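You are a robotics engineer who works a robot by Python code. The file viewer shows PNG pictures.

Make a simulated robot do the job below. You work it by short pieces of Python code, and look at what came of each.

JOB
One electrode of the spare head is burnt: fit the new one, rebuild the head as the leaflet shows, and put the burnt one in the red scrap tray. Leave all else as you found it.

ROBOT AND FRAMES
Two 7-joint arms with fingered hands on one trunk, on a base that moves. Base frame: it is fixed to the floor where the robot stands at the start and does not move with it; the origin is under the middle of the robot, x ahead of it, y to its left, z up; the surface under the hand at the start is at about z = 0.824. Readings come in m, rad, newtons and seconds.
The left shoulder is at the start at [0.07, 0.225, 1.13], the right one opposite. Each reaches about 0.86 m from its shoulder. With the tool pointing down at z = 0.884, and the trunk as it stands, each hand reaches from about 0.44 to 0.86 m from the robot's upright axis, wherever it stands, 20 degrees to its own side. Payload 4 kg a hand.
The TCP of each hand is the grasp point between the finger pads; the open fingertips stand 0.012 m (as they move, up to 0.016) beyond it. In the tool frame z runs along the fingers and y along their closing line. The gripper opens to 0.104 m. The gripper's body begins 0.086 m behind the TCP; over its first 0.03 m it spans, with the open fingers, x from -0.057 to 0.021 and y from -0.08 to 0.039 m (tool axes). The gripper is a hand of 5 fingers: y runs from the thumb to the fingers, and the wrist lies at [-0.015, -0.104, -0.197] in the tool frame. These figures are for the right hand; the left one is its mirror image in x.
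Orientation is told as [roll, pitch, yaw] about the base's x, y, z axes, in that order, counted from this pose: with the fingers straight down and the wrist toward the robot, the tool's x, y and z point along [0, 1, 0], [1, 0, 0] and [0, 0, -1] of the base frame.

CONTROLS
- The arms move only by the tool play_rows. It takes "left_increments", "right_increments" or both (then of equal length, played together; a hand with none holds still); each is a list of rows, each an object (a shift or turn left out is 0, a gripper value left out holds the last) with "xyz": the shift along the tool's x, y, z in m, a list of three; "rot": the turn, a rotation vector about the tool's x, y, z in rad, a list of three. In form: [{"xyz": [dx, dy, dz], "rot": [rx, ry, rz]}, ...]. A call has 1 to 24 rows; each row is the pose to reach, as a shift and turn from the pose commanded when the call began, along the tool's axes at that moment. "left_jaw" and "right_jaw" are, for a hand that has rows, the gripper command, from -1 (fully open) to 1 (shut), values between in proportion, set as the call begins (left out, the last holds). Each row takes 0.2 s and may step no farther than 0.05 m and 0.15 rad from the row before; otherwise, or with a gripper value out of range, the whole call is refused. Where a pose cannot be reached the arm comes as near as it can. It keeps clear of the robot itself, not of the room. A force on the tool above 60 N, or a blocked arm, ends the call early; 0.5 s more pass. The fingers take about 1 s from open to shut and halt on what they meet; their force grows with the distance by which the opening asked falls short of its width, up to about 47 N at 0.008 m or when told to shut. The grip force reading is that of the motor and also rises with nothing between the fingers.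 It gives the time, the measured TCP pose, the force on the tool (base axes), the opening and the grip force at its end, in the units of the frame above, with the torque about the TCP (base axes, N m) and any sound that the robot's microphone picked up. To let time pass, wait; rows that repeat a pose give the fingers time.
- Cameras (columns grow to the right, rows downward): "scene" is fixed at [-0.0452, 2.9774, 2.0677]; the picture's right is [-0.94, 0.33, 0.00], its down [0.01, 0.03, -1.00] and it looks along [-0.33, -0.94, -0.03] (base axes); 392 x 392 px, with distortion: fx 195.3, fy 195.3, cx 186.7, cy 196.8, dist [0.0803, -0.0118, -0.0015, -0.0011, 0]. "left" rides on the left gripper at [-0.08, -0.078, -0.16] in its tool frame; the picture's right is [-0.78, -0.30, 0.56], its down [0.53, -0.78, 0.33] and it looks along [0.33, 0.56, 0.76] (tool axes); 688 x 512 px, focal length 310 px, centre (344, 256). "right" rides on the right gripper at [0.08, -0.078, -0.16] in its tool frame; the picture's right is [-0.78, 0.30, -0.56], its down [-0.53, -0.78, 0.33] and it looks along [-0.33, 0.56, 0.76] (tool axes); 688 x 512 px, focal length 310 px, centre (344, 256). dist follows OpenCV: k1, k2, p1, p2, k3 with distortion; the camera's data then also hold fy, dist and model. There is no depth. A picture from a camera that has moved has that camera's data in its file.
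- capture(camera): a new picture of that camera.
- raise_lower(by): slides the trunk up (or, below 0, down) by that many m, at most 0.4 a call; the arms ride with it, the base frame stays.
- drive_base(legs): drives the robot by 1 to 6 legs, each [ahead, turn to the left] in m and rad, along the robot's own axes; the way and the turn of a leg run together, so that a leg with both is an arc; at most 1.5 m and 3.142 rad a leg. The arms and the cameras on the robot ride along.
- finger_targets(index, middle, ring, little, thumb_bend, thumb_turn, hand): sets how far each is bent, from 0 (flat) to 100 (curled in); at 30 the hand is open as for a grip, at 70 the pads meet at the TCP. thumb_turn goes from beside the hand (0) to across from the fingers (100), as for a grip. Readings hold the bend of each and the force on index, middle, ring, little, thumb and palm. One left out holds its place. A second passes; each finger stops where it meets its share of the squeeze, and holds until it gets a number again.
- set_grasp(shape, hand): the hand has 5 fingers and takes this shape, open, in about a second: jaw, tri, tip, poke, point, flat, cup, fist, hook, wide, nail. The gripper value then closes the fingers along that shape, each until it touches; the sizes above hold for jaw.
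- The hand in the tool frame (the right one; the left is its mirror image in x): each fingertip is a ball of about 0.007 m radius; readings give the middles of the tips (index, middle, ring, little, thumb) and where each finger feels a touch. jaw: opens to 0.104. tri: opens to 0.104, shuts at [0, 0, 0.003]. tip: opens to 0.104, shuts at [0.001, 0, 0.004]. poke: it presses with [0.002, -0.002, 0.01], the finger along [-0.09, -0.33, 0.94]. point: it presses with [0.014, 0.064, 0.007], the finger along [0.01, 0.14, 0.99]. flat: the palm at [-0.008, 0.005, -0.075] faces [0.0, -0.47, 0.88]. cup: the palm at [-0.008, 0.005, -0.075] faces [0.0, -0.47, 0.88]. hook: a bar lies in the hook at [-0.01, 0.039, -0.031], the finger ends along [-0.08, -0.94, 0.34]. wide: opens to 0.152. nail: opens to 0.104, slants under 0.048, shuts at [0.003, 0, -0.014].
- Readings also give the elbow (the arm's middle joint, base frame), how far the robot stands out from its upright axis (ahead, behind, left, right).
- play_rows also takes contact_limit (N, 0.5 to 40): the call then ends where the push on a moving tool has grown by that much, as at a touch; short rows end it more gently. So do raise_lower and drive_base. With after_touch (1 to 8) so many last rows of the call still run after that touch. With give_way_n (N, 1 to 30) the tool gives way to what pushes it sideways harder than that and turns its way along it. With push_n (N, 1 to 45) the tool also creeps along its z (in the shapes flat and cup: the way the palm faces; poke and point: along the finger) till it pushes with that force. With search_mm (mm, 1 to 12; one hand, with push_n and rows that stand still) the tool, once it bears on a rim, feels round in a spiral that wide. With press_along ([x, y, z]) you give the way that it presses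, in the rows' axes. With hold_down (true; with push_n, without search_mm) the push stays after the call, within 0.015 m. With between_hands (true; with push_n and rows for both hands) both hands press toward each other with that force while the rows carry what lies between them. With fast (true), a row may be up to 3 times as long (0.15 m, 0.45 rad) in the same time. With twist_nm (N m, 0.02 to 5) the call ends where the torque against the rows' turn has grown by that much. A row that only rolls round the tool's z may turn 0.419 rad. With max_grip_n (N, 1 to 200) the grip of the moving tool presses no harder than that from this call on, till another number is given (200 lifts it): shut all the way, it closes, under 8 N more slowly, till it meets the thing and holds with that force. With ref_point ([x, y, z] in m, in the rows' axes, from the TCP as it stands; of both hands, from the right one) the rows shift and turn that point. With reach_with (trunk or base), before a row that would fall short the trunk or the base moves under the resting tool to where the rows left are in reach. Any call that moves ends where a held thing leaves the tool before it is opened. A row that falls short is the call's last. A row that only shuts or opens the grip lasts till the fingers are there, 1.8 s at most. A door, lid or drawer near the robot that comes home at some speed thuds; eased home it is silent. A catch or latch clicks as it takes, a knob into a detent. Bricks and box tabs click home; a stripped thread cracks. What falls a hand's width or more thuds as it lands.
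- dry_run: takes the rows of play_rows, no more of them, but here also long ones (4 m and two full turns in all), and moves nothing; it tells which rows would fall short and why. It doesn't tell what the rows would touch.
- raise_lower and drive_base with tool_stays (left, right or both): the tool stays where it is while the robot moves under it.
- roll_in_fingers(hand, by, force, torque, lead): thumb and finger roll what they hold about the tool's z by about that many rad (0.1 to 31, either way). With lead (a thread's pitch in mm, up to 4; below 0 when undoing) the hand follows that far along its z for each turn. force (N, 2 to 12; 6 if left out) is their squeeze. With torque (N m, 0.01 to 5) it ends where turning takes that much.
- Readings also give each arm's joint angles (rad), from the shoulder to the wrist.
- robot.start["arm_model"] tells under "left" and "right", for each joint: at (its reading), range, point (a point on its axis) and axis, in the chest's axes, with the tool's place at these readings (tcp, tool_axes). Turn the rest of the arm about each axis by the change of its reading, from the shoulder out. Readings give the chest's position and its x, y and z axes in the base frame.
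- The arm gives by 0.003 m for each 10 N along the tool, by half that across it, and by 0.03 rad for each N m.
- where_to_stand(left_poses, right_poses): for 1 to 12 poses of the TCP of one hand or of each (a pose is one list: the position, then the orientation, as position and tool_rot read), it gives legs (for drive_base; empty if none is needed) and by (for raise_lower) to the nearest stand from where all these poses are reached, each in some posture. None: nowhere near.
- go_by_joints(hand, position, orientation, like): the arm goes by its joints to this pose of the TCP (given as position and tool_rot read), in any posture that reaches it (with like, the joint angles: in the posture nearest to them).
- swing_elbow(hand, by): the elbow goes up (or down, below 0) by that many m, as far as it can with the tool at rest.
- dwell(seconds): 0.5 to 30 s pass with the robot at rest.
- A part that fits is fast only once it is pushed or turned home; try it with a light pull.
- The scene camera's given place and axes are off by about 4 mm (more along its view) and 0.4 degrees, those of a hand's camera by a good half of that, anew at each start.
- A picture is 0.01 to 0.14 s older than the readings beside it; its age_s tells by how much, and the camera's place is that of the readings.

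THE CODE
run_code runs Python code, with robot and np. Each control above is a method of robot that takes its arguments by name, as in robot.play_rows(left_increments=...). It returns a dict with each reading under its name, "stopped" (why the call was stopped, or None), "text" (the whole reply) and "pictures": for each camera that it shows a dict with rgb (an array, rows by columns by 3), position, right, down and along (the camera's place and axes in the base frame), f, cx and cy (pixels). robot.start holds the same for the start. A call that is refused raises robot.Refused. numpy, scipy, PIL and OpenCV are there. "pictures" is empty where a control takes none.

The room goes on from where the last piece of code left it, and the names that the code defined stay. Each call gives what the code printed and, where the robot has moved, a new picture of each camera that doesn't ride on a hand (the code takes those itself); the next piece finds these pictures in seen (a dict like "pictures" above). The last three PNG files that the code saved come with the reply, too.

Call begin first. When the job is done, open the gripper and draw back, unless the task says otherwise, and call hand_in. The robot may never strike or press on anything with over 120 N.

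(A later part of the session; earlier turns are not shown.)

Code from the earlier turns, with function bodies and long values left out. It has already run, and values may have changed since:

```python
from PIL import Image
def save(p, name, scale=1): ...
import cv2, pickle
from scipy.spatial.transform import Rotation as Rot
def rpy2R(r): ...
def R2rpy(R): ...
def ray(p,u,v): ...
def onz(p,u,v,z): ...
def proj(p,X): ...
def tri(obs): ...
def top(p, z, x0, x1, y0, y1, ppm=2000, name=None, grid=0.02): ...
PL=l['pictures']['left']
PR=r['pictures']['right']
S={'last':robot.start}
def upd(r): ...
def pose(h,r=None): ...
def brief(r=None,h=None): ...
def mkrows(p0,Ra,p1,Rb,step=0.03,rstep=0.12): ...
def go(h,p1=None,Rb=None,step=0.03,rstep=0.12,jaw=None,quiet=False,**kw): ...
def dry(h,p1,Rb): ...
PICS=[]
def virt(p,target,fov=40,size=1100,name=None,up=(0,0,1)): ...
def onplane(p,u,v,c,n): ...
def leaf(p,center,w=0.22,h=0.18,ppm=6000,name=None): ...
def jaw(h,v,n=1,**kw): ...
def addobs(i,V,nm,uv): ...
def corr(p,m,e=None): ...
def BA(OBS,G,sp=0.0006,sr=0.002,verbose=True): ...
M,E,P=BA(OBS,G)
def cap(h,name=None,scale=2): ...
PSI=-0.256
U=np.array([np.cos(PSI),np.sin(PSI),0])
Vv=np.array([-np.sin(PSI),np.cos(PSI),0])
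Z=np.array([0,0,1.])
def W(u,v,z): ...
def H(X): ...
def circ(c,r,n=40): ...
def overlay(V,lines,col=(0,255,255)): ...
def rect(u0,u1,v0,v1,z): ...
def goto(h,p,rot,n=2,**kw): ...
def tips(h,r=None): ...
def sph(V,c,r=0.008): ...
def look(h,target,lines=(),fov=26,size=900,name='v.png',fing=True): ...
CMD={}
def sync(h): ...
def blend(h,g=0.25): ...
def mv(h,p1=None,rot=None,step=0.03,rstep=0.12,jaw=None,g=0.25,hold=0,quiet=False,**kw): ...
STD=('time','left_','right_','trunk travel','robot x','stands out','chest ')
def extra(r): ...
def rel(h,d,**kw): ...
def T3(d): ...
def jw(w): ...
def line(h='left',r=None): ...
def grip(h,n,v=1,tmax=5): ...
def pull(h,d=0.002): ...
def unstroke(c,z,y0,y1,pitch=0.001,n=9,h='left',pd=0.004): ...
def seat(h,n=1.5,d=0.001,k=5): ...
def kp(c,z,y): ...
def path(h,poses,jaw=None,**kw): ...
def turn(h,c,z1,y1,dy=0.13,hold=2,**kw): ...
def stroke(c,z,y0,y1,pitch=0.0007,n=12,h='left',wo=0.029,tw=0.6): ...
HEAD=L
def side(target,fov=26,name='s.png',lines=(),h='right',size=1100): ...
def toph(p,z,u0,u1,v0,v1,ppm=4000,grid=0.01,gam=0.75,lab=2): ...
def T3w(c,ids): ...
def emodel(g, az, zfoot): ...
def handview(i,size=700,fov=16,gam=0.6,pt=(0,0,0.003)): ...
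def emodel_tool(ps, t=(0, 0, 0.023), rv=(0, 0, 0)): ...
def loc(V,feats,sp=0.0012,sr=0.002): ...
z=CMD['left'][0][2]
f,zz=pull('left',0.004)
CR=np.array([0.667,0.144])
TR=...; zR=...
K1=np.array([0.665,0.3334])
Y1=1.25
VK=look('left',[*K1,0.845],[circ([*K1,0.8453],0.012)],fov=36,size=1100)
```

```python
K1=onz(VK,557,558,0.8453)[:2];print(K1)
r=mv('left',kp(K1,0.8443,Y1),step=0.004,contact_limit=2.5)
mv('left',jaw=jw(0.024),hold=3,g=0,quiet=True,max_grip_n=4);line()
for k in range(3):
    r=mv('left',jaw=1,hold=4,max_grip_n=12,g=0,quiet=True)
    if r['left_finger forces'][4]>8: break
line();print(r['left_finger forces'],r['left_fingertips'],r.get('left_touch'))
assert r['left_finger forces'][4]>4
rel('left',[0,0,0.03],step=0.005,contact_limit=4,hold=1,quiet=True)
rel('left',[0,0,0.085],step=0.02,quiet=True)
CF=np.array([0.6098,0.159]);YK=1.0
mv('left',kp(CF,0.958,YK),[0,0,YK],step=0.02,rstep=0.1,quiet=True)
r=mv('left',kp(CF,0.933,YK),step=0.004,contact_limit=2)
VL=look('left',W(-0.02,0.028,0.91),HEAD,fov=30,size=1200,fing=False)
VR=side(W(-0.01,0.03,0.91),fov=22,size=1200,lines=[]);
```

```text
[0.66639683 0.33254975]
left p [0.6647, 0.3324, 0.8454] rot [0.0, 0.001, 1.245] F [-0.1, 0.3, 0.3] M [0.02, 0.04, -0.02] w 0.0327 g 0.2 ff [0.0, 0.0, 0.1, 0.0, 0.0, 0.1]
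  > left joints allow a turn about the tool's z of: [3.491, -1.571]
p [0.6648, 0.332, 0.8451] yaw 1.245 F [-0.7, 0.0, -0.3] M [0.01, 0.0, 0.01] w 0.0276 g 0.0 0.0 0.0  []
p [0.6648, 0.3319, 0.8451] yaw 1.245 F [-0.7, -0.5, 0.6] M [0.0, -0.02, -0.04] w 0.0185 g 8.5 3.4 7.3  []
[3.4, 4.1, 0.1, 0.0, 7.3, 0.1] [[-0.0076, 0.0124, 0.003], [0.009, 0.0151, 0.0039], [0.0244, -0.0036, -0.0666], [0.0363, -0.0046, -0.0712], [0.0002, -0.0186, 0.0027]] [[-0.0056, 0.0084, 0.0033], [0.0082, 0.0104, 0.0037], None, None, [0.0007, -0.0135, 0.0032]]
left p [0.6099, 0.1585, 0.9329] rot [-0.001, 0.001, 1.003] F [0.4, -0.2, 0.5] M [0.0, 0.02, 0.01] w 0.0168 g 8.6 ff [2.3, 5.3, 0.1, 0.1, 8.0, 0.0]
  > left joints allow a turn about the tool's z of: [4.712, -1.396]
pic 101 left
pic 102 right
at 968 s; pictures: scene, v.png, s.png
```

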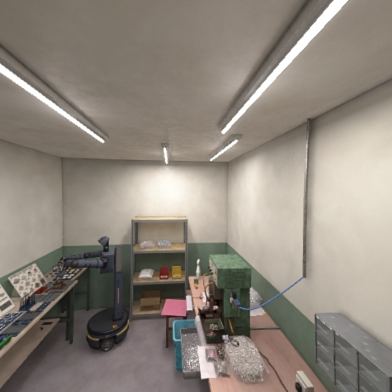

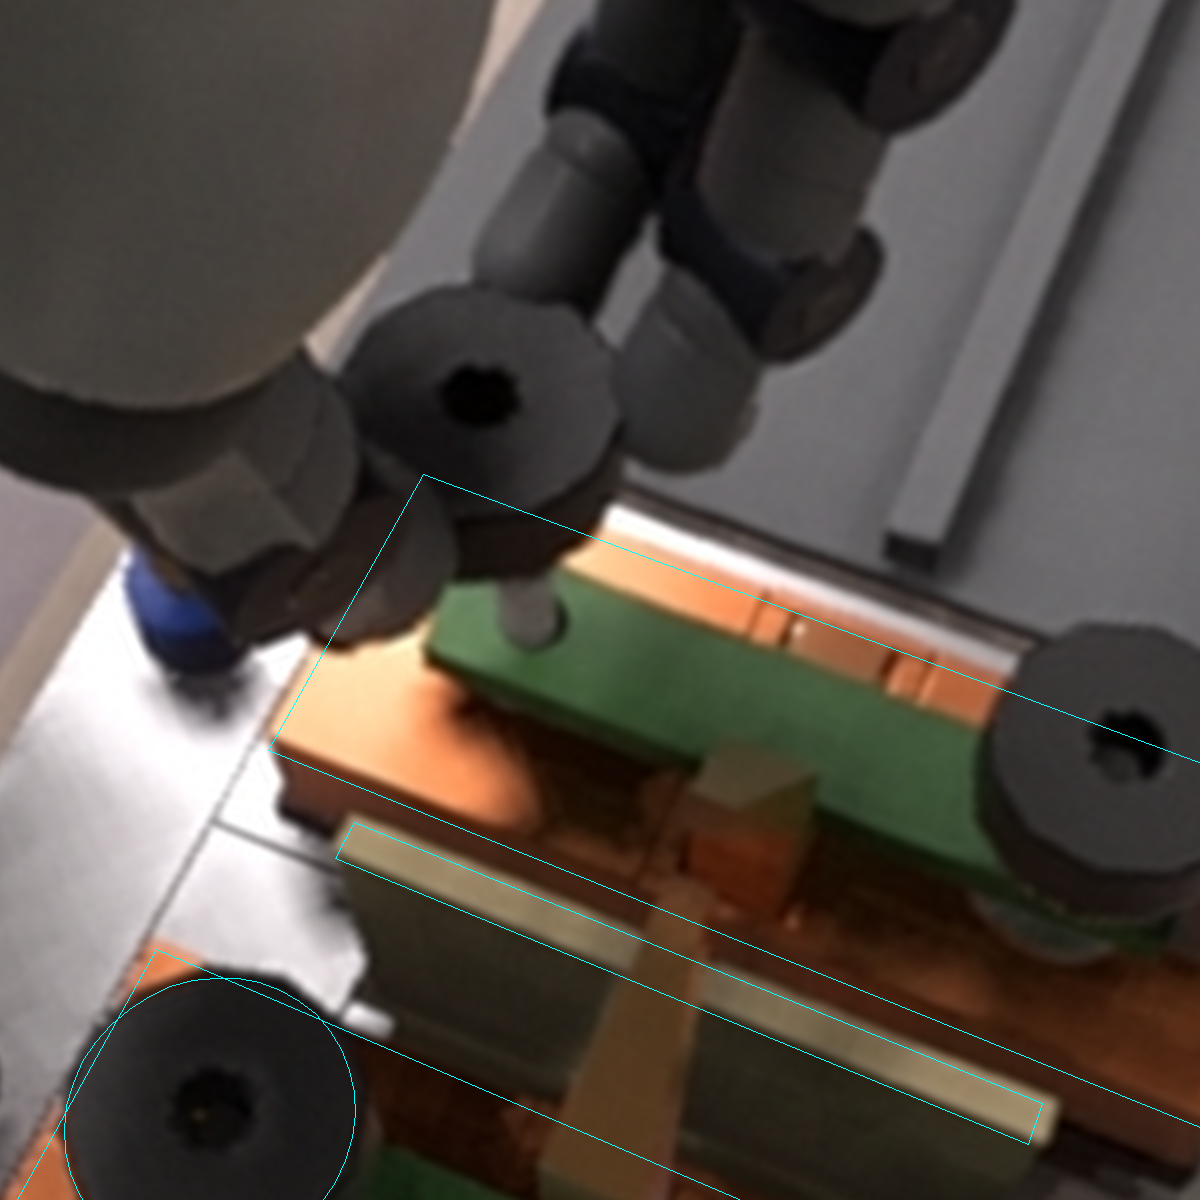

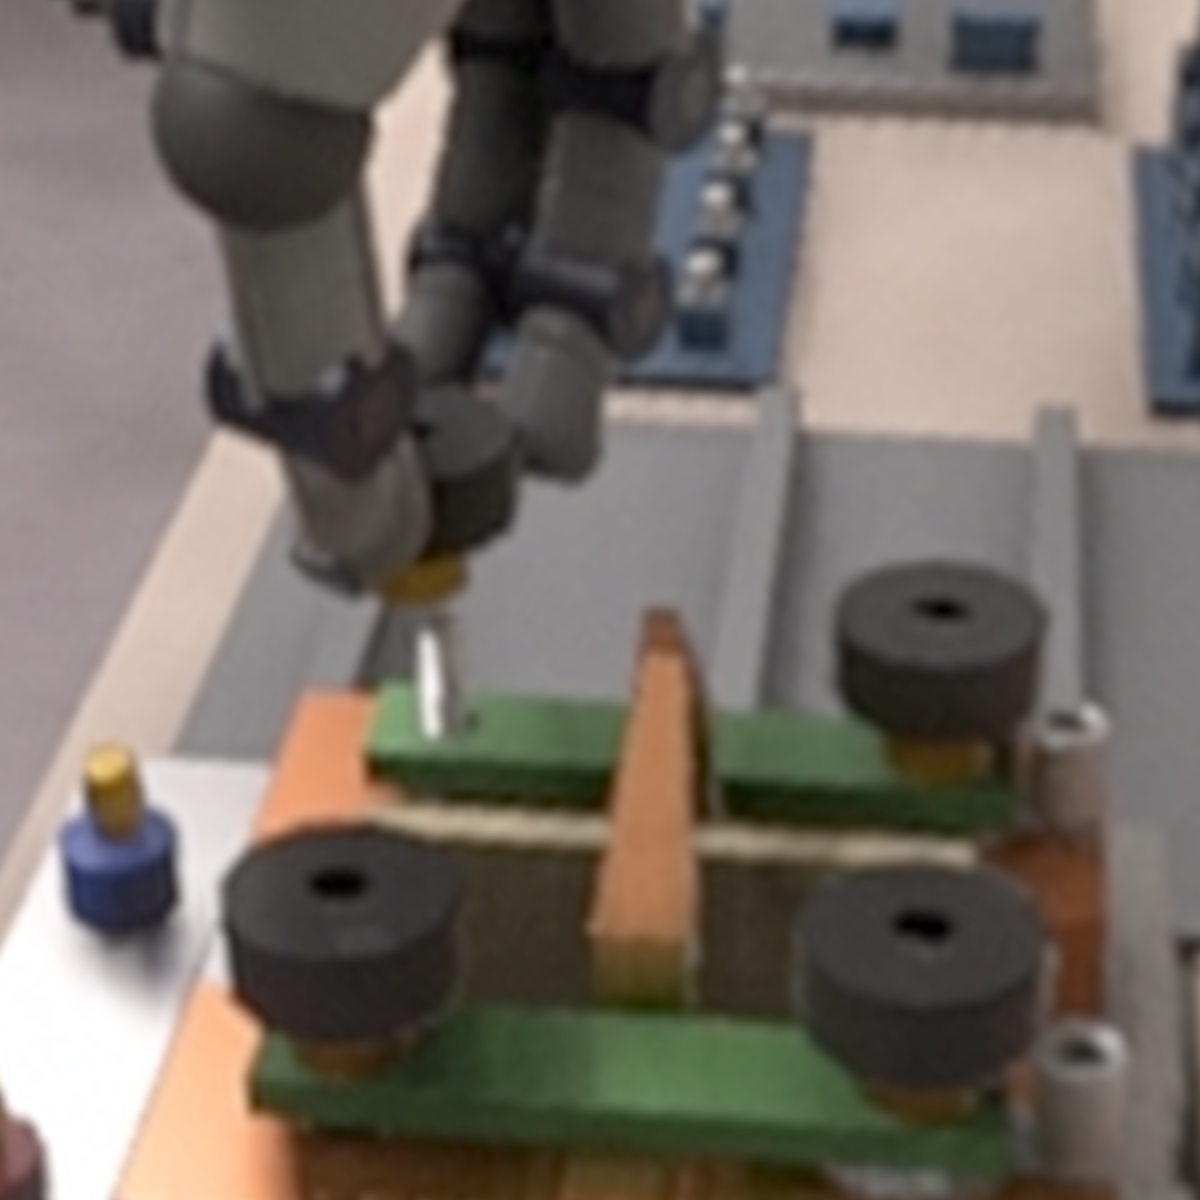

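```python
VLc=loc(VL,[(P['RF'],(213,1108)),(P['LR']+0.0004*Z,(1127,746)),(W(-0.051,0.012,0.882),(271,740)),(W(-0.051,-0.012,0.882),(152,940)),(W(-0.0298,0.0309,0.892),(528,622))])
VRc=loc(VR,[(P['RF'],(340,882)),(P['RR'],(923,927)),(P['LR']+0.0004*Z,(940,608)),(W(-0.051,0.0495,0.882),(303,692)),(W(-0.0298,0.0309,0.9075),(435,617))])
X,e=tri([(VLc,481,395),(VRc,412,430)]);print('top',H(X).round(4),e)
for zt in (0.933,0.934,0.935): print(zt,H(onz(VLc,481,395,zt)).round(4))
print('collar',H(onz(VRc,418,583,X[2]-0.020)).round(4))
print(S['last']['left_fingertips'])
```

```text
loc [-0.2 -0.3 -0.8 -0.7 -0.7  1. ] res [[-2.0, -1.0], [-0.0, -3.0], [-2.0, 3.0], [6.0, 2.0], [-2.0, 0.0]]
loc [-0.2  1.5  0.5  0.4 -0.7 -0.2] res [[-1.0, 2.0], [-6.0, -7.0], [-2.0, -1.0], [6.0, 7.0], [5.0, -2.0]]
top [-0.0322  0.0297  0.9331] [array([0.3, 0.1]), array([-0.2, -0.1])]
0.933 [-0.0323  0.0297  0.933 ]
0.934 [-0.0319  0.0291  0.934 ]
0.935 [-0.0316  0.0285  0.935 ]
collar [-0.0319  0.0287  0.9131]
[[-0.0091, 0.0107, 0.0037], [0.0093, 0.0147, 0.0037], [0.0244, -0.0036, -0.0666], [0.0363, -0.0046, -0.0712], [0.0013, -0.0192, 0.0033]]
at 968 s; pictures: none, as the robot has not moved
```

```python
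c=CMD['left'][0]+0.0022*U+0.0015*Vv
mv('left',[c[0],c[1],0.931],g=0,hold=2,quiet=True)
VR=side(W(-0.01,0.03,0.91),fov=20,size=900,lines=[],name='s1.png');
r=mv('left',[c[0],c[1],0.908],step=0.0015,contact_limit=2.5,g=0)
VR=side(W(-0.01,0.03,0.91),fov=20,size=900,lines=[]);
```

```text
pic 103 right
left p [0.6135, 0.1594, 0.9151] rot [-0.001, 0.0, 1.002] F [0.7, -0.4, -0.3] M [0.02, -0.04, 0.0] w 0.0179 g 10.2 ff [4.3, 6.3, 0.0, 0.1, 9.0, 0.0]
STOPPED: stopped in row 13 (left hand): the force on the tool changed by as much as was asked; the commanded pose now lies on the row's line, as far along as the tool got
  > left joints allow a turn about the tool's z of: [4.712, -1.396]
  > stopped in row 13 (left hand): the force on the tool changed by as much as was asked; the commanded pose now lies on the row's line, as far along as the tool got
pic 104 right
at 971 s; pictures: scene, s1.png, s.png
```

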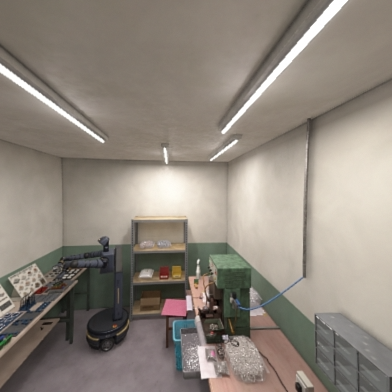

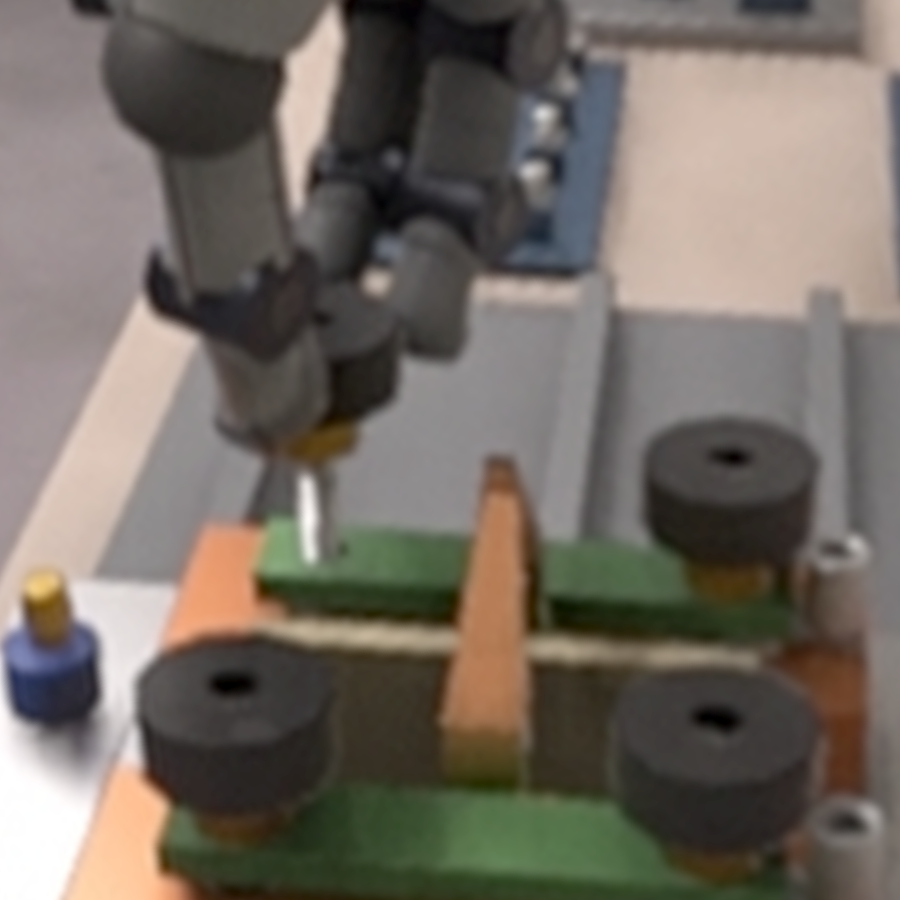

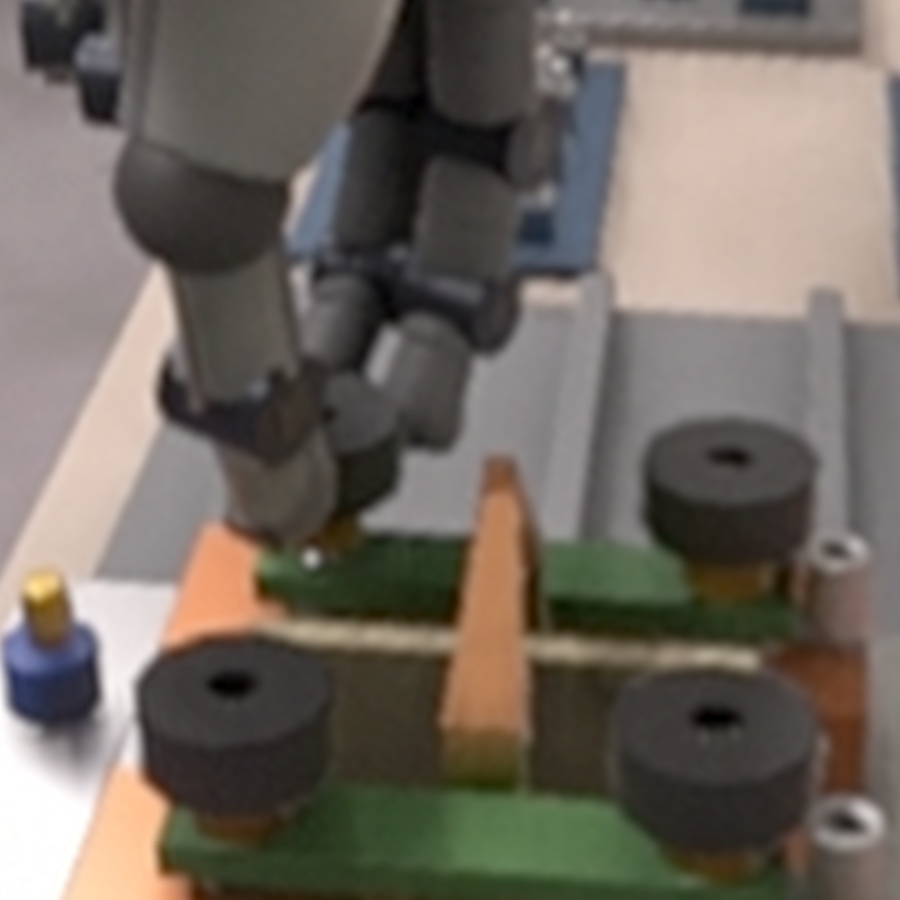

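```python
seat('left',2.0,k=3)
p0,Ra=CMD['left'];C3=np.array([*CF,0]);ps=[]
for t in np.linspace(0,1,10)[1:]:
    Q=Rot.from_rotvec([0,0,-0.85*t]).as_matrix();ps.append((C3+Q@(p0-C3)-0.0002*t*Z,Q@Ra))
r=path('left',ps+[ps[-1]]*2,twist_nm=0.3);line();TF=0.85
zF=0.9135
for k in range(2):
    zF,ok=stroke(CF,zF,1.6,0.15,tw=0.3);TF+=1.45
    if not ok:break
f,zz=pull('left',0.004);print('pull',f,zz)
rel('left',[0,0,-0.004],g=0,quiet=True);line()
if f<-2:
    for k in range(12):
        zF,ok=stroke(CF,zF,1.6,0.15,tw=0.3);TF+=1.45
        if not ok or S['last']['left_moment'][2]>0.11:break
print(TF,zF)
VR=side(W(-0.01,0.03,0.91),fov=20,size=900,lines=[]);
```

```text
p [0.6134, 0.1594, 0.9149] yaw 1.002 F [0.0, 0.9, 3.0] M [-0.02, 0.03, -0.02] w 0.0175 g 10.8 3.1 8.3  []
p [0.6124, 0.1569, 0.9142] yaw 0.152 F [-0.1, 1.4, 1.7] M [-0.01, 0.03, 0.02] w 0.0161 g 12.4 4.3 11.7  []
p [0.6083, 0.1588, 0.912] yaw 0.154 F [0.6, 2.2, -0.5] M [0.01, -0.04, 0.03] w 0.0188 g 12.1 4.9 8.9  []
p [0.6088, 0.1601, 0.913] yaw 0.144 F [2.1, 3.0, -0.5] M [-0.01, -0.07, 0.01] w 0.0175 g 11.9 9.1 10.4  []
pull -7.2 0.9125
p [0.6094, 0.1602, 0.9131] yaw 0.148 F [0.6, 1.9, 0.7] M [-0.03, -0.03, -0.02] w 0.0176 g 12.1 8.3 10.6  []
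p [0.6084, 0.1593, 0.9122] yaw 0.145 F [1.7, 2.3, 0.6] M [-0.02, -0.03, 0.02] w 0.02 g 11.6 4.2 9.1  []
p [0.608, 0.1596, 0.9119] yaw 0.151 F [-0.8, 0.6, -0.3] M [0.01, 0.01, 0.02] w 0.019 g 12.1 4.9 10.4  []
p [0.608, 0.159, 0.9121] yaw 0.148 F [1.4, 0.3, -1.0] M [0.01, 0.0, 0.02] w 0.0177 g 12.2 4.4 9.8  []
p [0.6094, 0.1593, 0.9121] yaw 0.148 F [-0.1, 0.8, -0.4] M [-0.02, 0.03, 0.03] w 0.0167 g 12.1 6.3 10.9  []
p [0.6088, 0.1585, 0.9119] yaw 0.148 F [-0.4, 1.4, 0.4] M [0.0, -0.01, 0.0] w 0.0186 g 8.6 4.3 8.0  []
p [0.6096, 0.1581, 0.9108] yaw 0.144 F [1.5, -0.5, -0.7] M [-0.02, -0.03, 0.01] w 0.0172 g 12.2 7.0 9.9  []
p [0.6077, 0.1596, 0.9123] yaw 0.148 F [1.6, 0.3, -0.2] M [0.02, -0.03, 0.02] w 0.0173 g 8.5 5.2 8.5  []
p [0.6079, 0.1584, 0.9122] yaw 0.143 F [2.2, -2.7, 0.4] M [-0.06, -0.02, 0.0] w 0.0173 g 11.8 5.5 10.0  []
p [0.6103, 0.1586, 0.9109] yaw 0.142 F [1.9, -1.2, 0.3] M [-0.01, 0.01, 0.01] w 0.0177 g 12.0 5.9 10.1  []
p [0.6083, 0.16, 0.9118] yaw 0.148 F [2.2, 0.8, 0.0] M [-0.02, -0.05, 0.0] w 0.0173 g 12.2 8.0 10.0  []
p [0.6099, 0.1599, 0.9106] yaw 0.15 F [-0.9, 2.3, 1.3] M [-0.02, 0.0, 0.0] w 0.019 g 12.3 5.0 9.5  []
p [0.6091, 0.1587, 0.9119] yaw 0.152 F [3.0, -0.5, 1.0] M [-0.03, -0.03, -0.01] w 0.0177 g 7.8 6.0 6.8  []
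21.149999999999995 0.9112384082586638
pic 105 right
at 1140 s; pictures: scene, s.png
```

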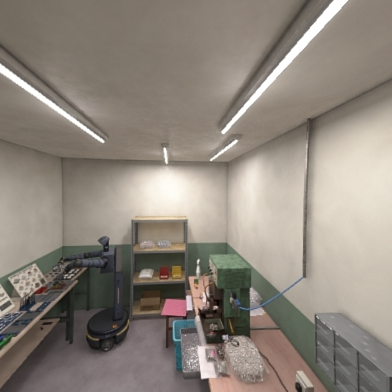

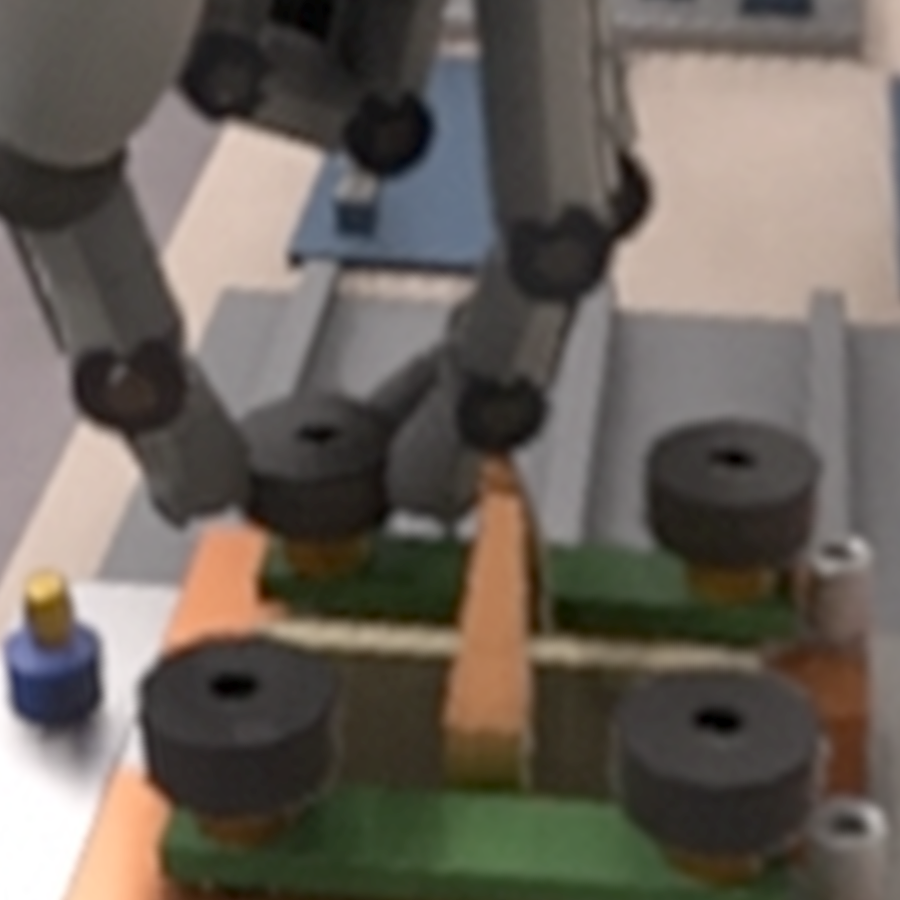

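```python
def tighten(c,z,y0,y1,n=22,Mmax=0.28,d=0.18,h='left'):
    mv(h,jaw=jw(0.029),hold=3,g=0,quiet=True)
    r=turn(h,c,z,y0,dy=0.145,hold=0)
    if not r['stopped'] and np.linalg.norm(r[h+'_wrist_force'])<2.5: blend(h,0.2); mv(h,kp(c,z,y0),[0,0,y0],g=0,quiet=True)
    for k in range(5):
        r=mv(h,jaw=1,hold=4,max_grip_n=n,g=0,quiet=True)
        if r[h+'_finger forces'][4]>0.7*n: break
    out=[];y=y0;why='end'
    while y>y1+1e-6:
        y=max(y1,y-d)
        r=turn(h,c,z,y,dy=0.06,hold=3,twist_nm=0.3)
        Mz=r[h+'_moment'][2];tx=r[h+'_fingertips'][4][0]
        out.append((round(y,2),Mz,r[h+'_finger forces'][4],tx))
        if [x for x in r['text'].split('\n') if not x.startswith(STD) and 'joints allow' not in x]: extra(r)
        if r['stopped']: why='stopped';break
        if Mz>=Mmax: why='torque';break
        if abs(tx)>0.0045 or np.linalg.norm(r[h+'_wrist_force'])>10: why='slip';break
    print(out,why);line(h)
    return y0-y,why
for k in range(5):
    a,why=tighten(CF,0.911,1.6,0.16);TF+=a;print('TF',round(TF,2))
    if why!='end':break
```

```text
[(1.42, 0.02, 14.6, -0.0001), (1.24, 0.05, 13.8, -0.0004), (1.06, -0.01, 16.7, -0.0004), (0.88, 0.0, 15.2, -0.0004), (0.7, 0.04, 14.3, -0.0008), (0.52, 0.01, 13.4, 0.0003), (0.34, 0.02, 14.4, 0.0003), (0.16, 0.04, 14.7, 0.0003)] end
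p [0.6091, 0.1587, 0.9109] yaw 0.164 F [0.3, -0.4, 0.0] M [0.0, -0.02, 0.04] w 0.0171 g 15.8 8.4 14.7  []
TF 22.59
[(1.42, 0.03, 19.1, -0.0019), (1.24, 0.07, 19.2, -0.001), (1.06, 0.01, 19.9, 0.0005), (0.88, 0.07, 19.8, 0.0005), (0.7, 0.07, 19.7, 0.0005), (0.52, 0.06, 19.9, 0.0005), (0.34, 0.1, 20.0, 0.0005), (0.16, 0.1, 20.1, -0.0011)] end
p [0.6084, 0.1593, 0.9114] yaw 0.161 F [-1.2, -0.7, 0.3] M [0.02, -0.01, 0.1] w 0.017 g 22.0 8.5 20.1  []
TF 24.03
[(1.42, 0.11, 19.6, -0.0019), (1.24, 0.13, 19.0, -0.0019), (1.06, 0.13, 18.3, -0.0005), (0.88, 0.11, 18.4, -0.0005), (0.7, 0.18, 19.7, -0.0005), (0.52, 0.23, 18.5, 0.0001), (0.34, 0.22, 18.8, 0.0004), (0.16, 0.27, 19.0, -0.0006)] end
p [0.6099, 0.1596, 0.9118] yaw 0.167 F [-1.1, 4.2, 0.0] M [0.04, -0.02, 0.27] w 0.015 g 22.1 11.7 19.0  []
TF 25.47
[(1.42, 0.12, 20.3, -0.0028), (1.24, 0.24, 23.0, -0.0024), (1.06, 0.31, 23.2, -0.0007)] torque
p [0.6111, 0.1587, 0.9107] yaw 1.069 F [3.0, -0.9, -0.6] M [0.04, -0.01, 0.31] w 0.0163 g 22.4 9.5 23.2  []
TF 26.01
at 1211 s; pictures: scene
```

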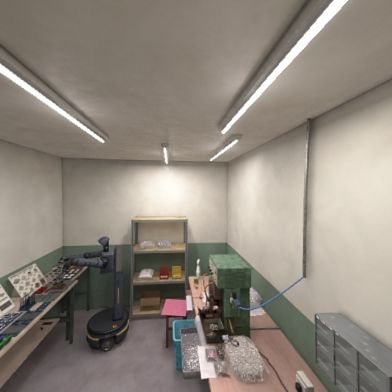

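```python
y=1.06
for k in range(2):
    y-=0.08
    r=turn('left',CF,0.911,y,dy=0.04,hold=4,twist_nm=0.12);line();print('  ',r['left_fingertips'][4])
    if r['stopped'] or r['left_moment'][2]>=0.35: break
r=turn('left',CF,0.911,R2rpy(CMD['left'][1])[2]+0.2,dy=0.06,hold=2);line()
mv('left',jaw=jw(0.029),hold=4,g=0,quiet=True);line()
rel('left',[0,0,0.045],step=0.008,quiet=True)
mv('left',kp(CR,0.956,-0.5),[0,0,-0.5],quiet=True)
mv('left',kp(CR,0.93,-0.5),step=0.008,quiet=True)
r=mv('left',kp(CR,0.9113,-0.5),step=0.004,contact_limit=3)
assert not r['stopped']
for k in range(5):
    a,why=tighten(CR,0.9113,-0.15,-1.59,Mmax=0.30);TR+=a;print('TR',round(TR,2))
    if why!='end':break
```

```text
p [0.6101, 0.1582, 0.91] yaw 0.987 F [3.2, 0.5, 0.4] M [0.0, -0.01, 0.28] w 0.0153 g 21.8 8.8 22.9  []
   [-0.0003, -0.0162, 0.0022]
p [0.6098, 0.158, 0.91] yaw 0.909 F [4.8, -1.1, -0.1] M [0.01, 0.0, 0.29] w 0.0152 g 22.5 9.3 23.2  []
   [-0.0003, -0.0162, 0.0022]
p [0.6128, 0.1571, 0.9102] yaw 1.101 F [6.3, -1.3, 0.0] M [0.08, -0.05, 0.17] w 0.0165 g 22.1 9.1 20.7  []
p [0.6128, 0.1573, 0.9106] yaw 1.105 F [0.2, 1.1, -0.7] M [0.0, 0.04, 0.01] w 0.0294 g 0.0 0.0 0.0  []
left p [0.667, 0.145, 0.911] rot [0.003, -0.004, -0.503] F [0.3, -0.2, 0.1] M [0.0, 0.0, 0.03] w 0.0294 g 0.1 ff [0.0, 0.0, 0.0, 0.0, 0.0, 0.0]
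  > left joints allow a turn about the tool's z of: [2.094, -2.967]
[(-0.33, -0.01, 18.0, 0.0008), (-0.51, 0.01, 13.7, 0.0003), (-0.69, 0.0, 13.6, 0.0003), (-0.87, -0.01, 18.5, 0.0003), (-1.05, 0.02, 20.0, 0.0005), (-1.23, -0.01, 19.6, 0.0004), (-1.41, -0.01, 18.4, 0.0004), (-1.59, 0.05, 14.5, 0.0004)] end
p [0.6678, 0.1444, 0.9104] yaw -1.585 F [-2.4, -0.9, -0.4] M [-0.02, -0.01, 0.05] w 0.0158 g 19.9 6.1 14.5  []
TR 22.84
[(-0.33, -0.01, 17.4, 0.0003), (-0.51, 0.06, 18.6, 0.0003), (-0.69, 0.02, 18.5, 0.0003), (-0.87, 0.08, 18.4, 0.0003), (-1.05, 0.07, 19.1, 0.0003), (-1.23, 0.06, 18.9, 0.0003), (-1.41, 0.1, 19.3, -0.0012), (-1.59, 0.13, 19.7, -0.0012)] end
p [0.6663, 0.1442, 0.9111] yaw -1.586 F [-0.5, 0.0, 0.6] M [0.03, 0.0, 0.13] w 0.0168 g 22.1 9.4 19.7  []
TR 24.28
[(-0.33, 0.07, 14.8, -0.0019), (-0.51, 0.14, 19.3, -0.002), (-0.69, 0.17, 18.6, -0.0005), (-0.87, 0.13, 18.8, -0.0005), (-1.05, 0.24, 18.7, 0.0013), (-1.23, 0.24, 19.0, 0.0013), (-1.41, 0.26, 20.9, -0.0002), (-1.59, 0.31, 21.5, -0.0002)] torque
p [0.6698, 0.145, 0.9097] yaw -1.579 F [2.1, 1.7, 0.6] M [0.02, -0.13, 0.31] w 0.0173 g 22.2 13.7 21.5  []
TR 25.72
at 1287 s; pictures: scene
```

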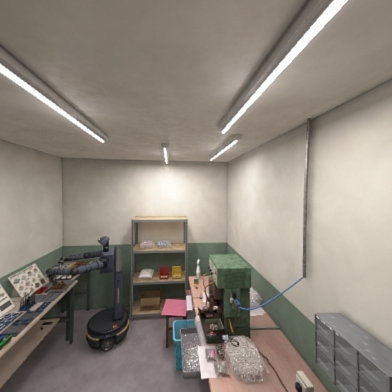

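```python
r=turn('left',CR,0.9113,-1.35,dy=0.06,hold=2);line()
a,why=tighten(CR,0.9113,-0.3,-1.5,n=34,Mmax=0.38,d=0.1);print(a,why)
VL=look('left',P['LR'],[circ(P['LR'],0.012)],fov=26,fing=False)
```

```text
p [0.6666, 0.1435, 0.9107] yaw -1.349 F [-1.2, 2.6, -0.4] M [-0.07, -0.08, 0.12] w 0.0171 g 21.9 12.3 19.7  []
[(-0.4, 0.32, 31.2, -0.0052)] slip
p [0.6665, 0.1448, 0.909] yaw -0.391 F [3.3, 1.3, 0.5] M [0.02, 0.03, 0.32] w 0.0164 g 34.4 14.3 31.2  []
0.10000000000000003 slip
pic 106 left
at 1297 s; pictures: scene, v.png
```

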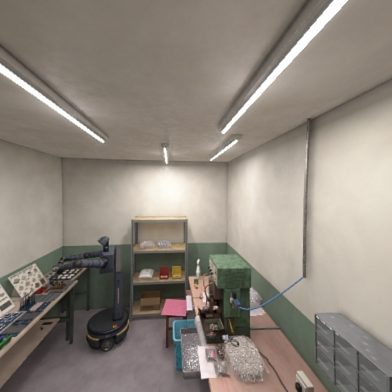

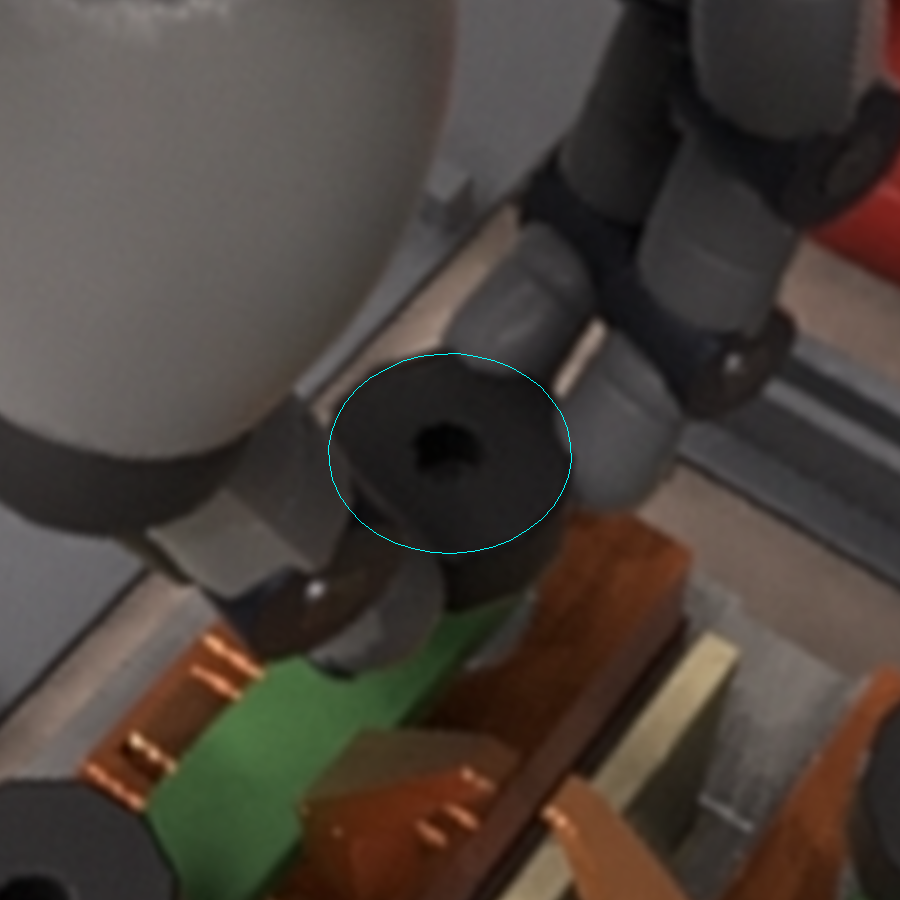

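```python
mv('left',jaw=1,hold=3,max_grip_n=10,g=0,quiet=True);line()
mv('left',jaw=jw(0.029),hold=4,g=0,quiet=True);line()
rel('left',[0,0,0.045],step=0.008,quiet=True)
VIEW=(W(0.06,0.085,0.945),[0,0.12,PSI-0.15])
def facets(name):
    mv('left',*VIEW,quiet=True,hold=2)
    q=cap('left');ims=[]
    for k in ('LF','LR'):
        c=H(P[k]);a=toph(q,0.9123,c[0]-0.016,c[0]+0.016,c[1]-0.016,c[1]+0.016,ppm=14000,grid=1,gam=0.5)[:440,:440];ims.append(a)
    return np.hstack(ims),q
FA,qA=facets('a');Image.fromarray(FA).save('t.png')
V=virt(qA,W(0,0.01,0.9),fov=36,size=1000,name='v.png')
```

```text
p [0.6665, 0.1428, 0.9111] yaw -0.397 F [-1.9, -2.3, 0.1] M [-0.04, 0.0, 0.16] w 0.0188 g 10.2 3.0 10.3  []
p [0.665, 0.144, 0.9123] yaw -0.4 F [-0.2, -0.5, 0.6] M [0.03, 0.03, 0.01] w 0.031 g 0.1 0.1 0.0  []
pic 107 left
at 1303 s; pictures: scene, t.png, v.png
```

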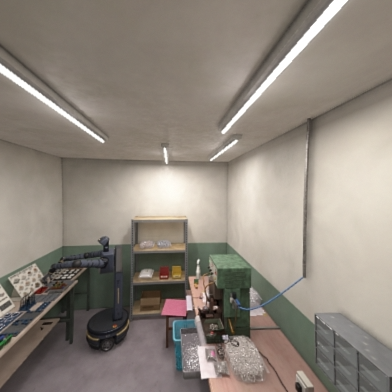

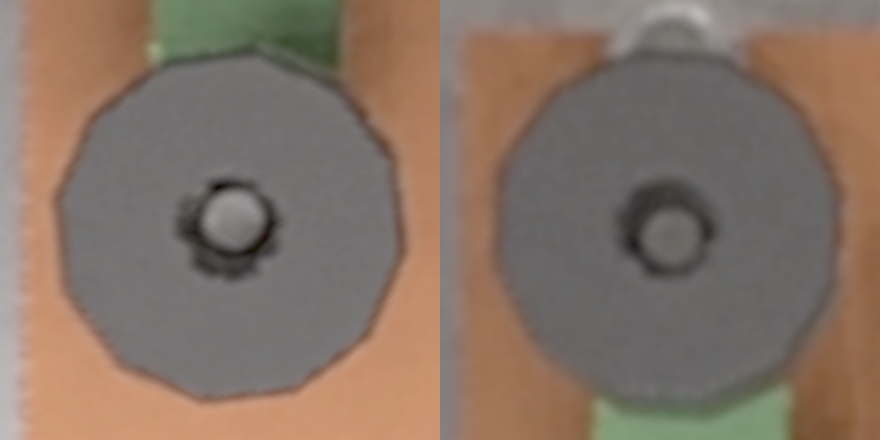

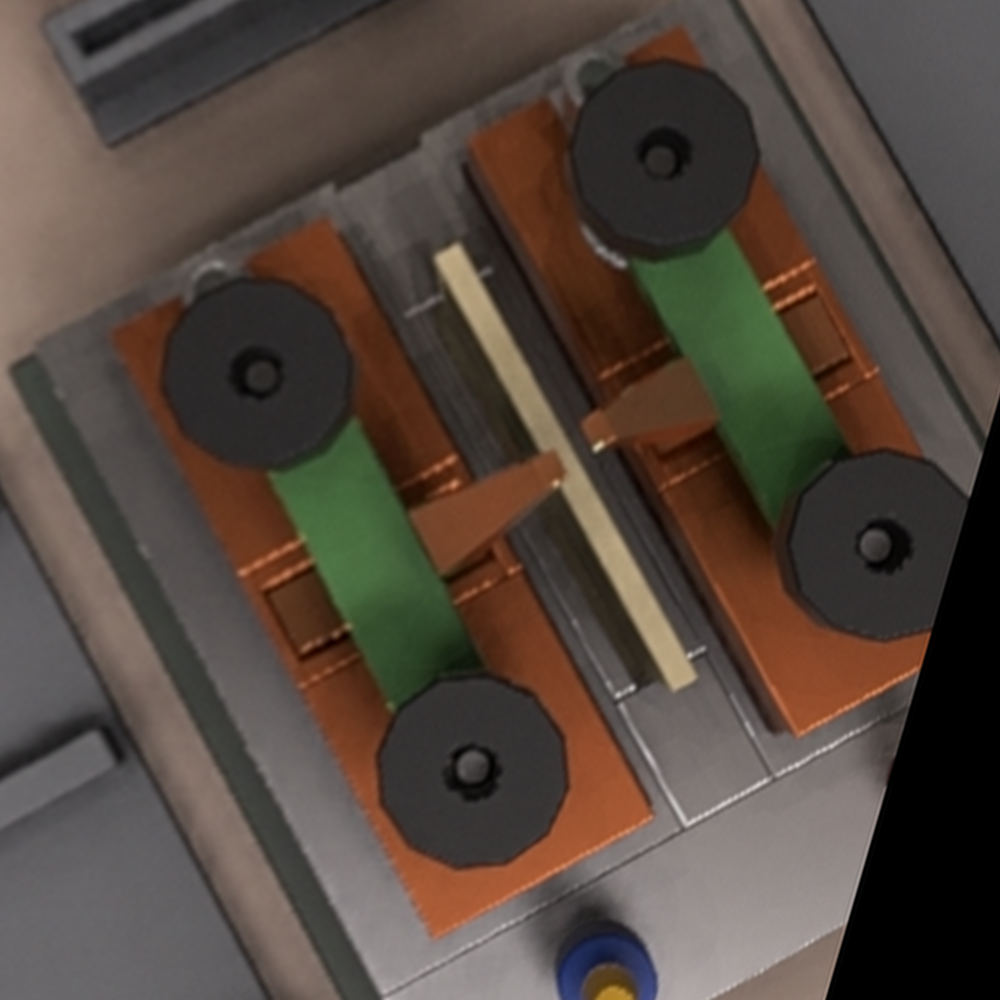

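```python
def polyang(F):
    out=[]
    for j in (0,1):
        a=cv2.GaussianBlur(F[:,440*j:440*j+440].astype(np.float32),(0,0),3);c=np.array([228.,225.])
        for it in range(3):
            th=np.linspace(0,2*np.pi,180,endpoint=False);rr=np.arange(145,200,1.)
            X=(c[0]+rr[None]*np.cos(th)[:,None]).astype(np.float32);Y=(c[1]+rr[None]*np.sin(th)[:,None]).astype(np.float32)
            s=cv2.remap(a,X,Y,cv2.INTER_LINEAR,borderMode=cv2.BORDER_REPLICATE);g=np.linalg.norm(np.diff(s,axis=1),axis=2);r=rr[g.argmax(1)]
            c+=2*np.array([(r*np.cos(th)).mean(),(r*np.sin(th)).mean()])
        z=((r-r.mean())*np.exp(12j*th)).mean();out.append((round(np.degrees(np.angle(z))/12,1),round(2*abs(z),1)))
    return out   # clockwise degrees, modulo 30
print(polyang(FA))
def visit(c,y0,y1,**kw):
    mv('left',kp(c,0.956,y0),[0,0,y0],quiet=True,jaw=jw(0.029))
    mv('left',kp(c,0.93,y0),step=0.008,quiet=True)
    r=mv('left',kp(c,0.9113,y0),step=0.004,contact_limit=3,quiet=True)
    assert not r['stopped']
    a,why=tighten(c,0.9113,y0,y1,**kw)
    mv('left',jaw=1,hold=3,max_grip_n=8,g=0,quiet=True)
    mv('left',jaw=jw(0.029),hold=4,g=0,quiet=True);line()
    rel('left',[0,0,0.045],step=0.008,quiet=True)
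visit(CF,1.3,0.55,n=24,Mmax=0.38,d=0.125)
visit(CR,-0.6,-1.35,n=24,Mmax=0.38,d=0.125)
FB,qB=facets('b');print(polyang(FB));Image.fromarray(np.vstack([FA,FB])).save('t.png')
```

```text
[(np.float64(8.1), np.float64(2.2)), (np.float64(-10.3), np.float64(2.3))]
[(1.18, 0.13, 22.3, -0.0013), (1.05, 0.21, 24.6, -0.0028), (0.93, 0.26, 26.0, -0.0026), (0.8, 0.28, 25.5, -0.0026), (0.68, 0.34, 26.8, -0.0011), (0.55, 0.36, 27.8, -0.0011)] end
p [0.6102, 0.1578, 0.9118] yaw 0.563 F [2.6, -3.7, -0.3] M [0.04, -0.04, 0.36] w 0.0147 g 24.4 7.9 27.8  []
p [0.6096, 0.1588, 0.9114] yaw 0.556 F [0.0, 0.3, -0.1] M [0.0, 0.01, -0.01] w 0.0316 g 0.1 0.0 0.1  []
[(-0.72, 0.05, 20.2, -0.0009), (-0.85, 0.14, 21.5, -0.0028), (-0.97, 0.2, 23.2, -0.0028), (-1.1, 0.28, 25.9, -0.0025), (-1.23, 0.34, 26.6, -0.0025), (-1.35, 0.3, 26.7, -0.0025)] end
p [0.6655, 0.1452, 0.9118] yaw -1.338 F [-5.9, 1.5, -0.3] M [0.02, 0.01, 0.3] w 0.0185 g 24.4 8.1 26.7  []
p [0.6651, 0.1449, 0.912] yaw -1.342 F [-0.4, -0.4, 1.0] M [0.04, -0.02, 0.01] w 0.0303 g 0.0 0.0 0.0  []
pic 108 left
[(np.float64(-5.5), np.float64(2.1)), (np.float64(-0.9), np.float64(2.6))]
at 1358 s; pictures: scene, t.png
```

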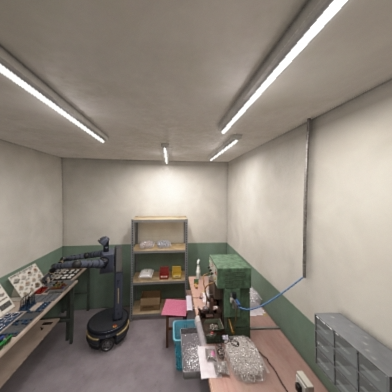

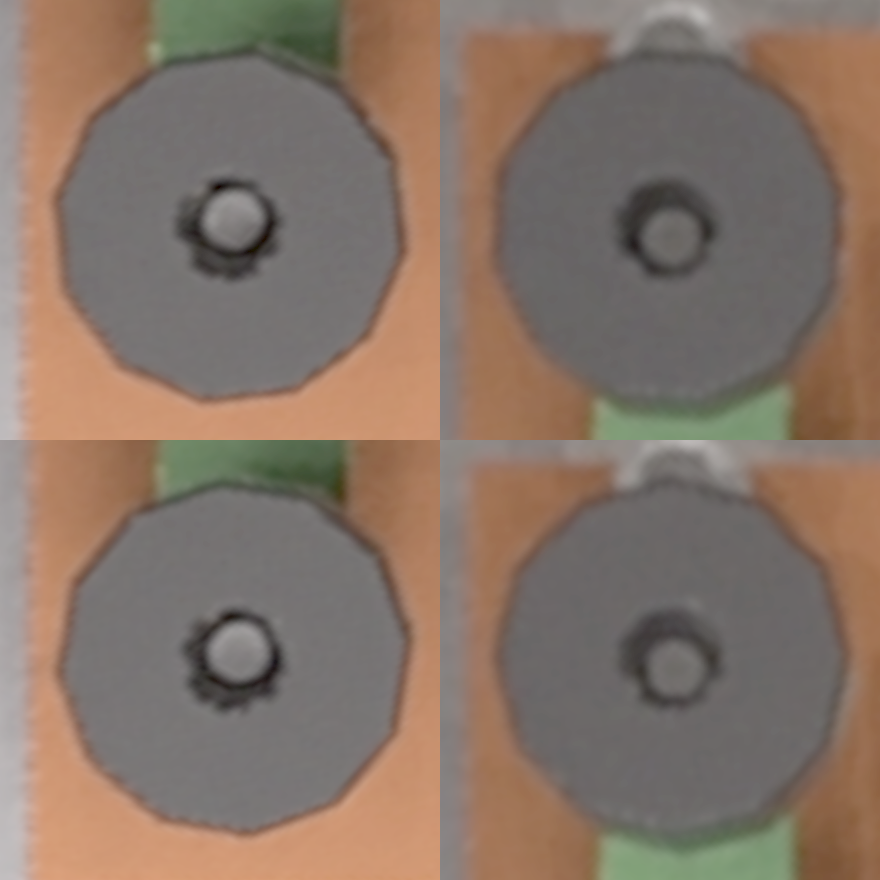

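```python
mv('left',[0.64,0.24,1.02],[0,0,0],quiet=True)
VR=side(W(0,0.0,0.895),fov=30,size=1100,lines=[]);
mv('right',[0.60,-0.1435,1.02],[0,0,0],quiet=True)
r=upd(robot.raise_lower(by=0.07));print(r['stopped'])
r=upd(robot.drive_base(legs=[[-0.06,0]]));print(r['stopped'],r['robot x, y, heading'])
upd(robot.set_grasp(shape='jaw',hand='left'));upd(robot.set_grasp(shape='jaw',hand='right'))
sync('left');sync('right')
mv('left',[0.5349,0.3354,1.0286],[0,0,0],jaw=-1,max_grip_n=200,hold=3)
mv('right',[0.5212,-0.1435,1.0594],[0,0,0],jaw=-1,max_grip_n=200,hold=3)
cap('left');a=PICS[-1]['rgb'];cap('right');b=PICS[-1]['rgb']
im=Image.fromarray(np.vstack([np.hstack([PL['rgb'],a]),np.hstack([PR['rgb'],b])]));im.resize((1926,1434),Image.LANCZOS).save('v.png')
```

```text
pic 109 right
None
None [-0.0009, 0.0014, 0.003]
left p [0.5349, 0.335, 1.0289] rot [-0.006, -0.001, 0.002] F [0.9, -0.9, 0.3] M [0.0, -0.01, 0.05] w 0.1009 g 0.1 ff [0.1, 0.0, 0.1, 0.1, 0.0, 0.0]
  > left joints allow a turn about the tool's z of: [3.316, -2.618]
right p [0.5209, -0.1444, 1.0581] rot [0.0, -0.008, -0.004] F [0.4, -0.8, -0.1] M [-0.02, -0.03, -0.01] w 0.0993 g 0.0 ff [0.0, 0.1, 0.1, 0.1, 0.0, 0.1]
  > right joints allow a turn about the tool's z of: [2.269, -3.84]
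pic 110 left
pic 111 right
at 1370 s; pictures: scene, s.png, v.png
```

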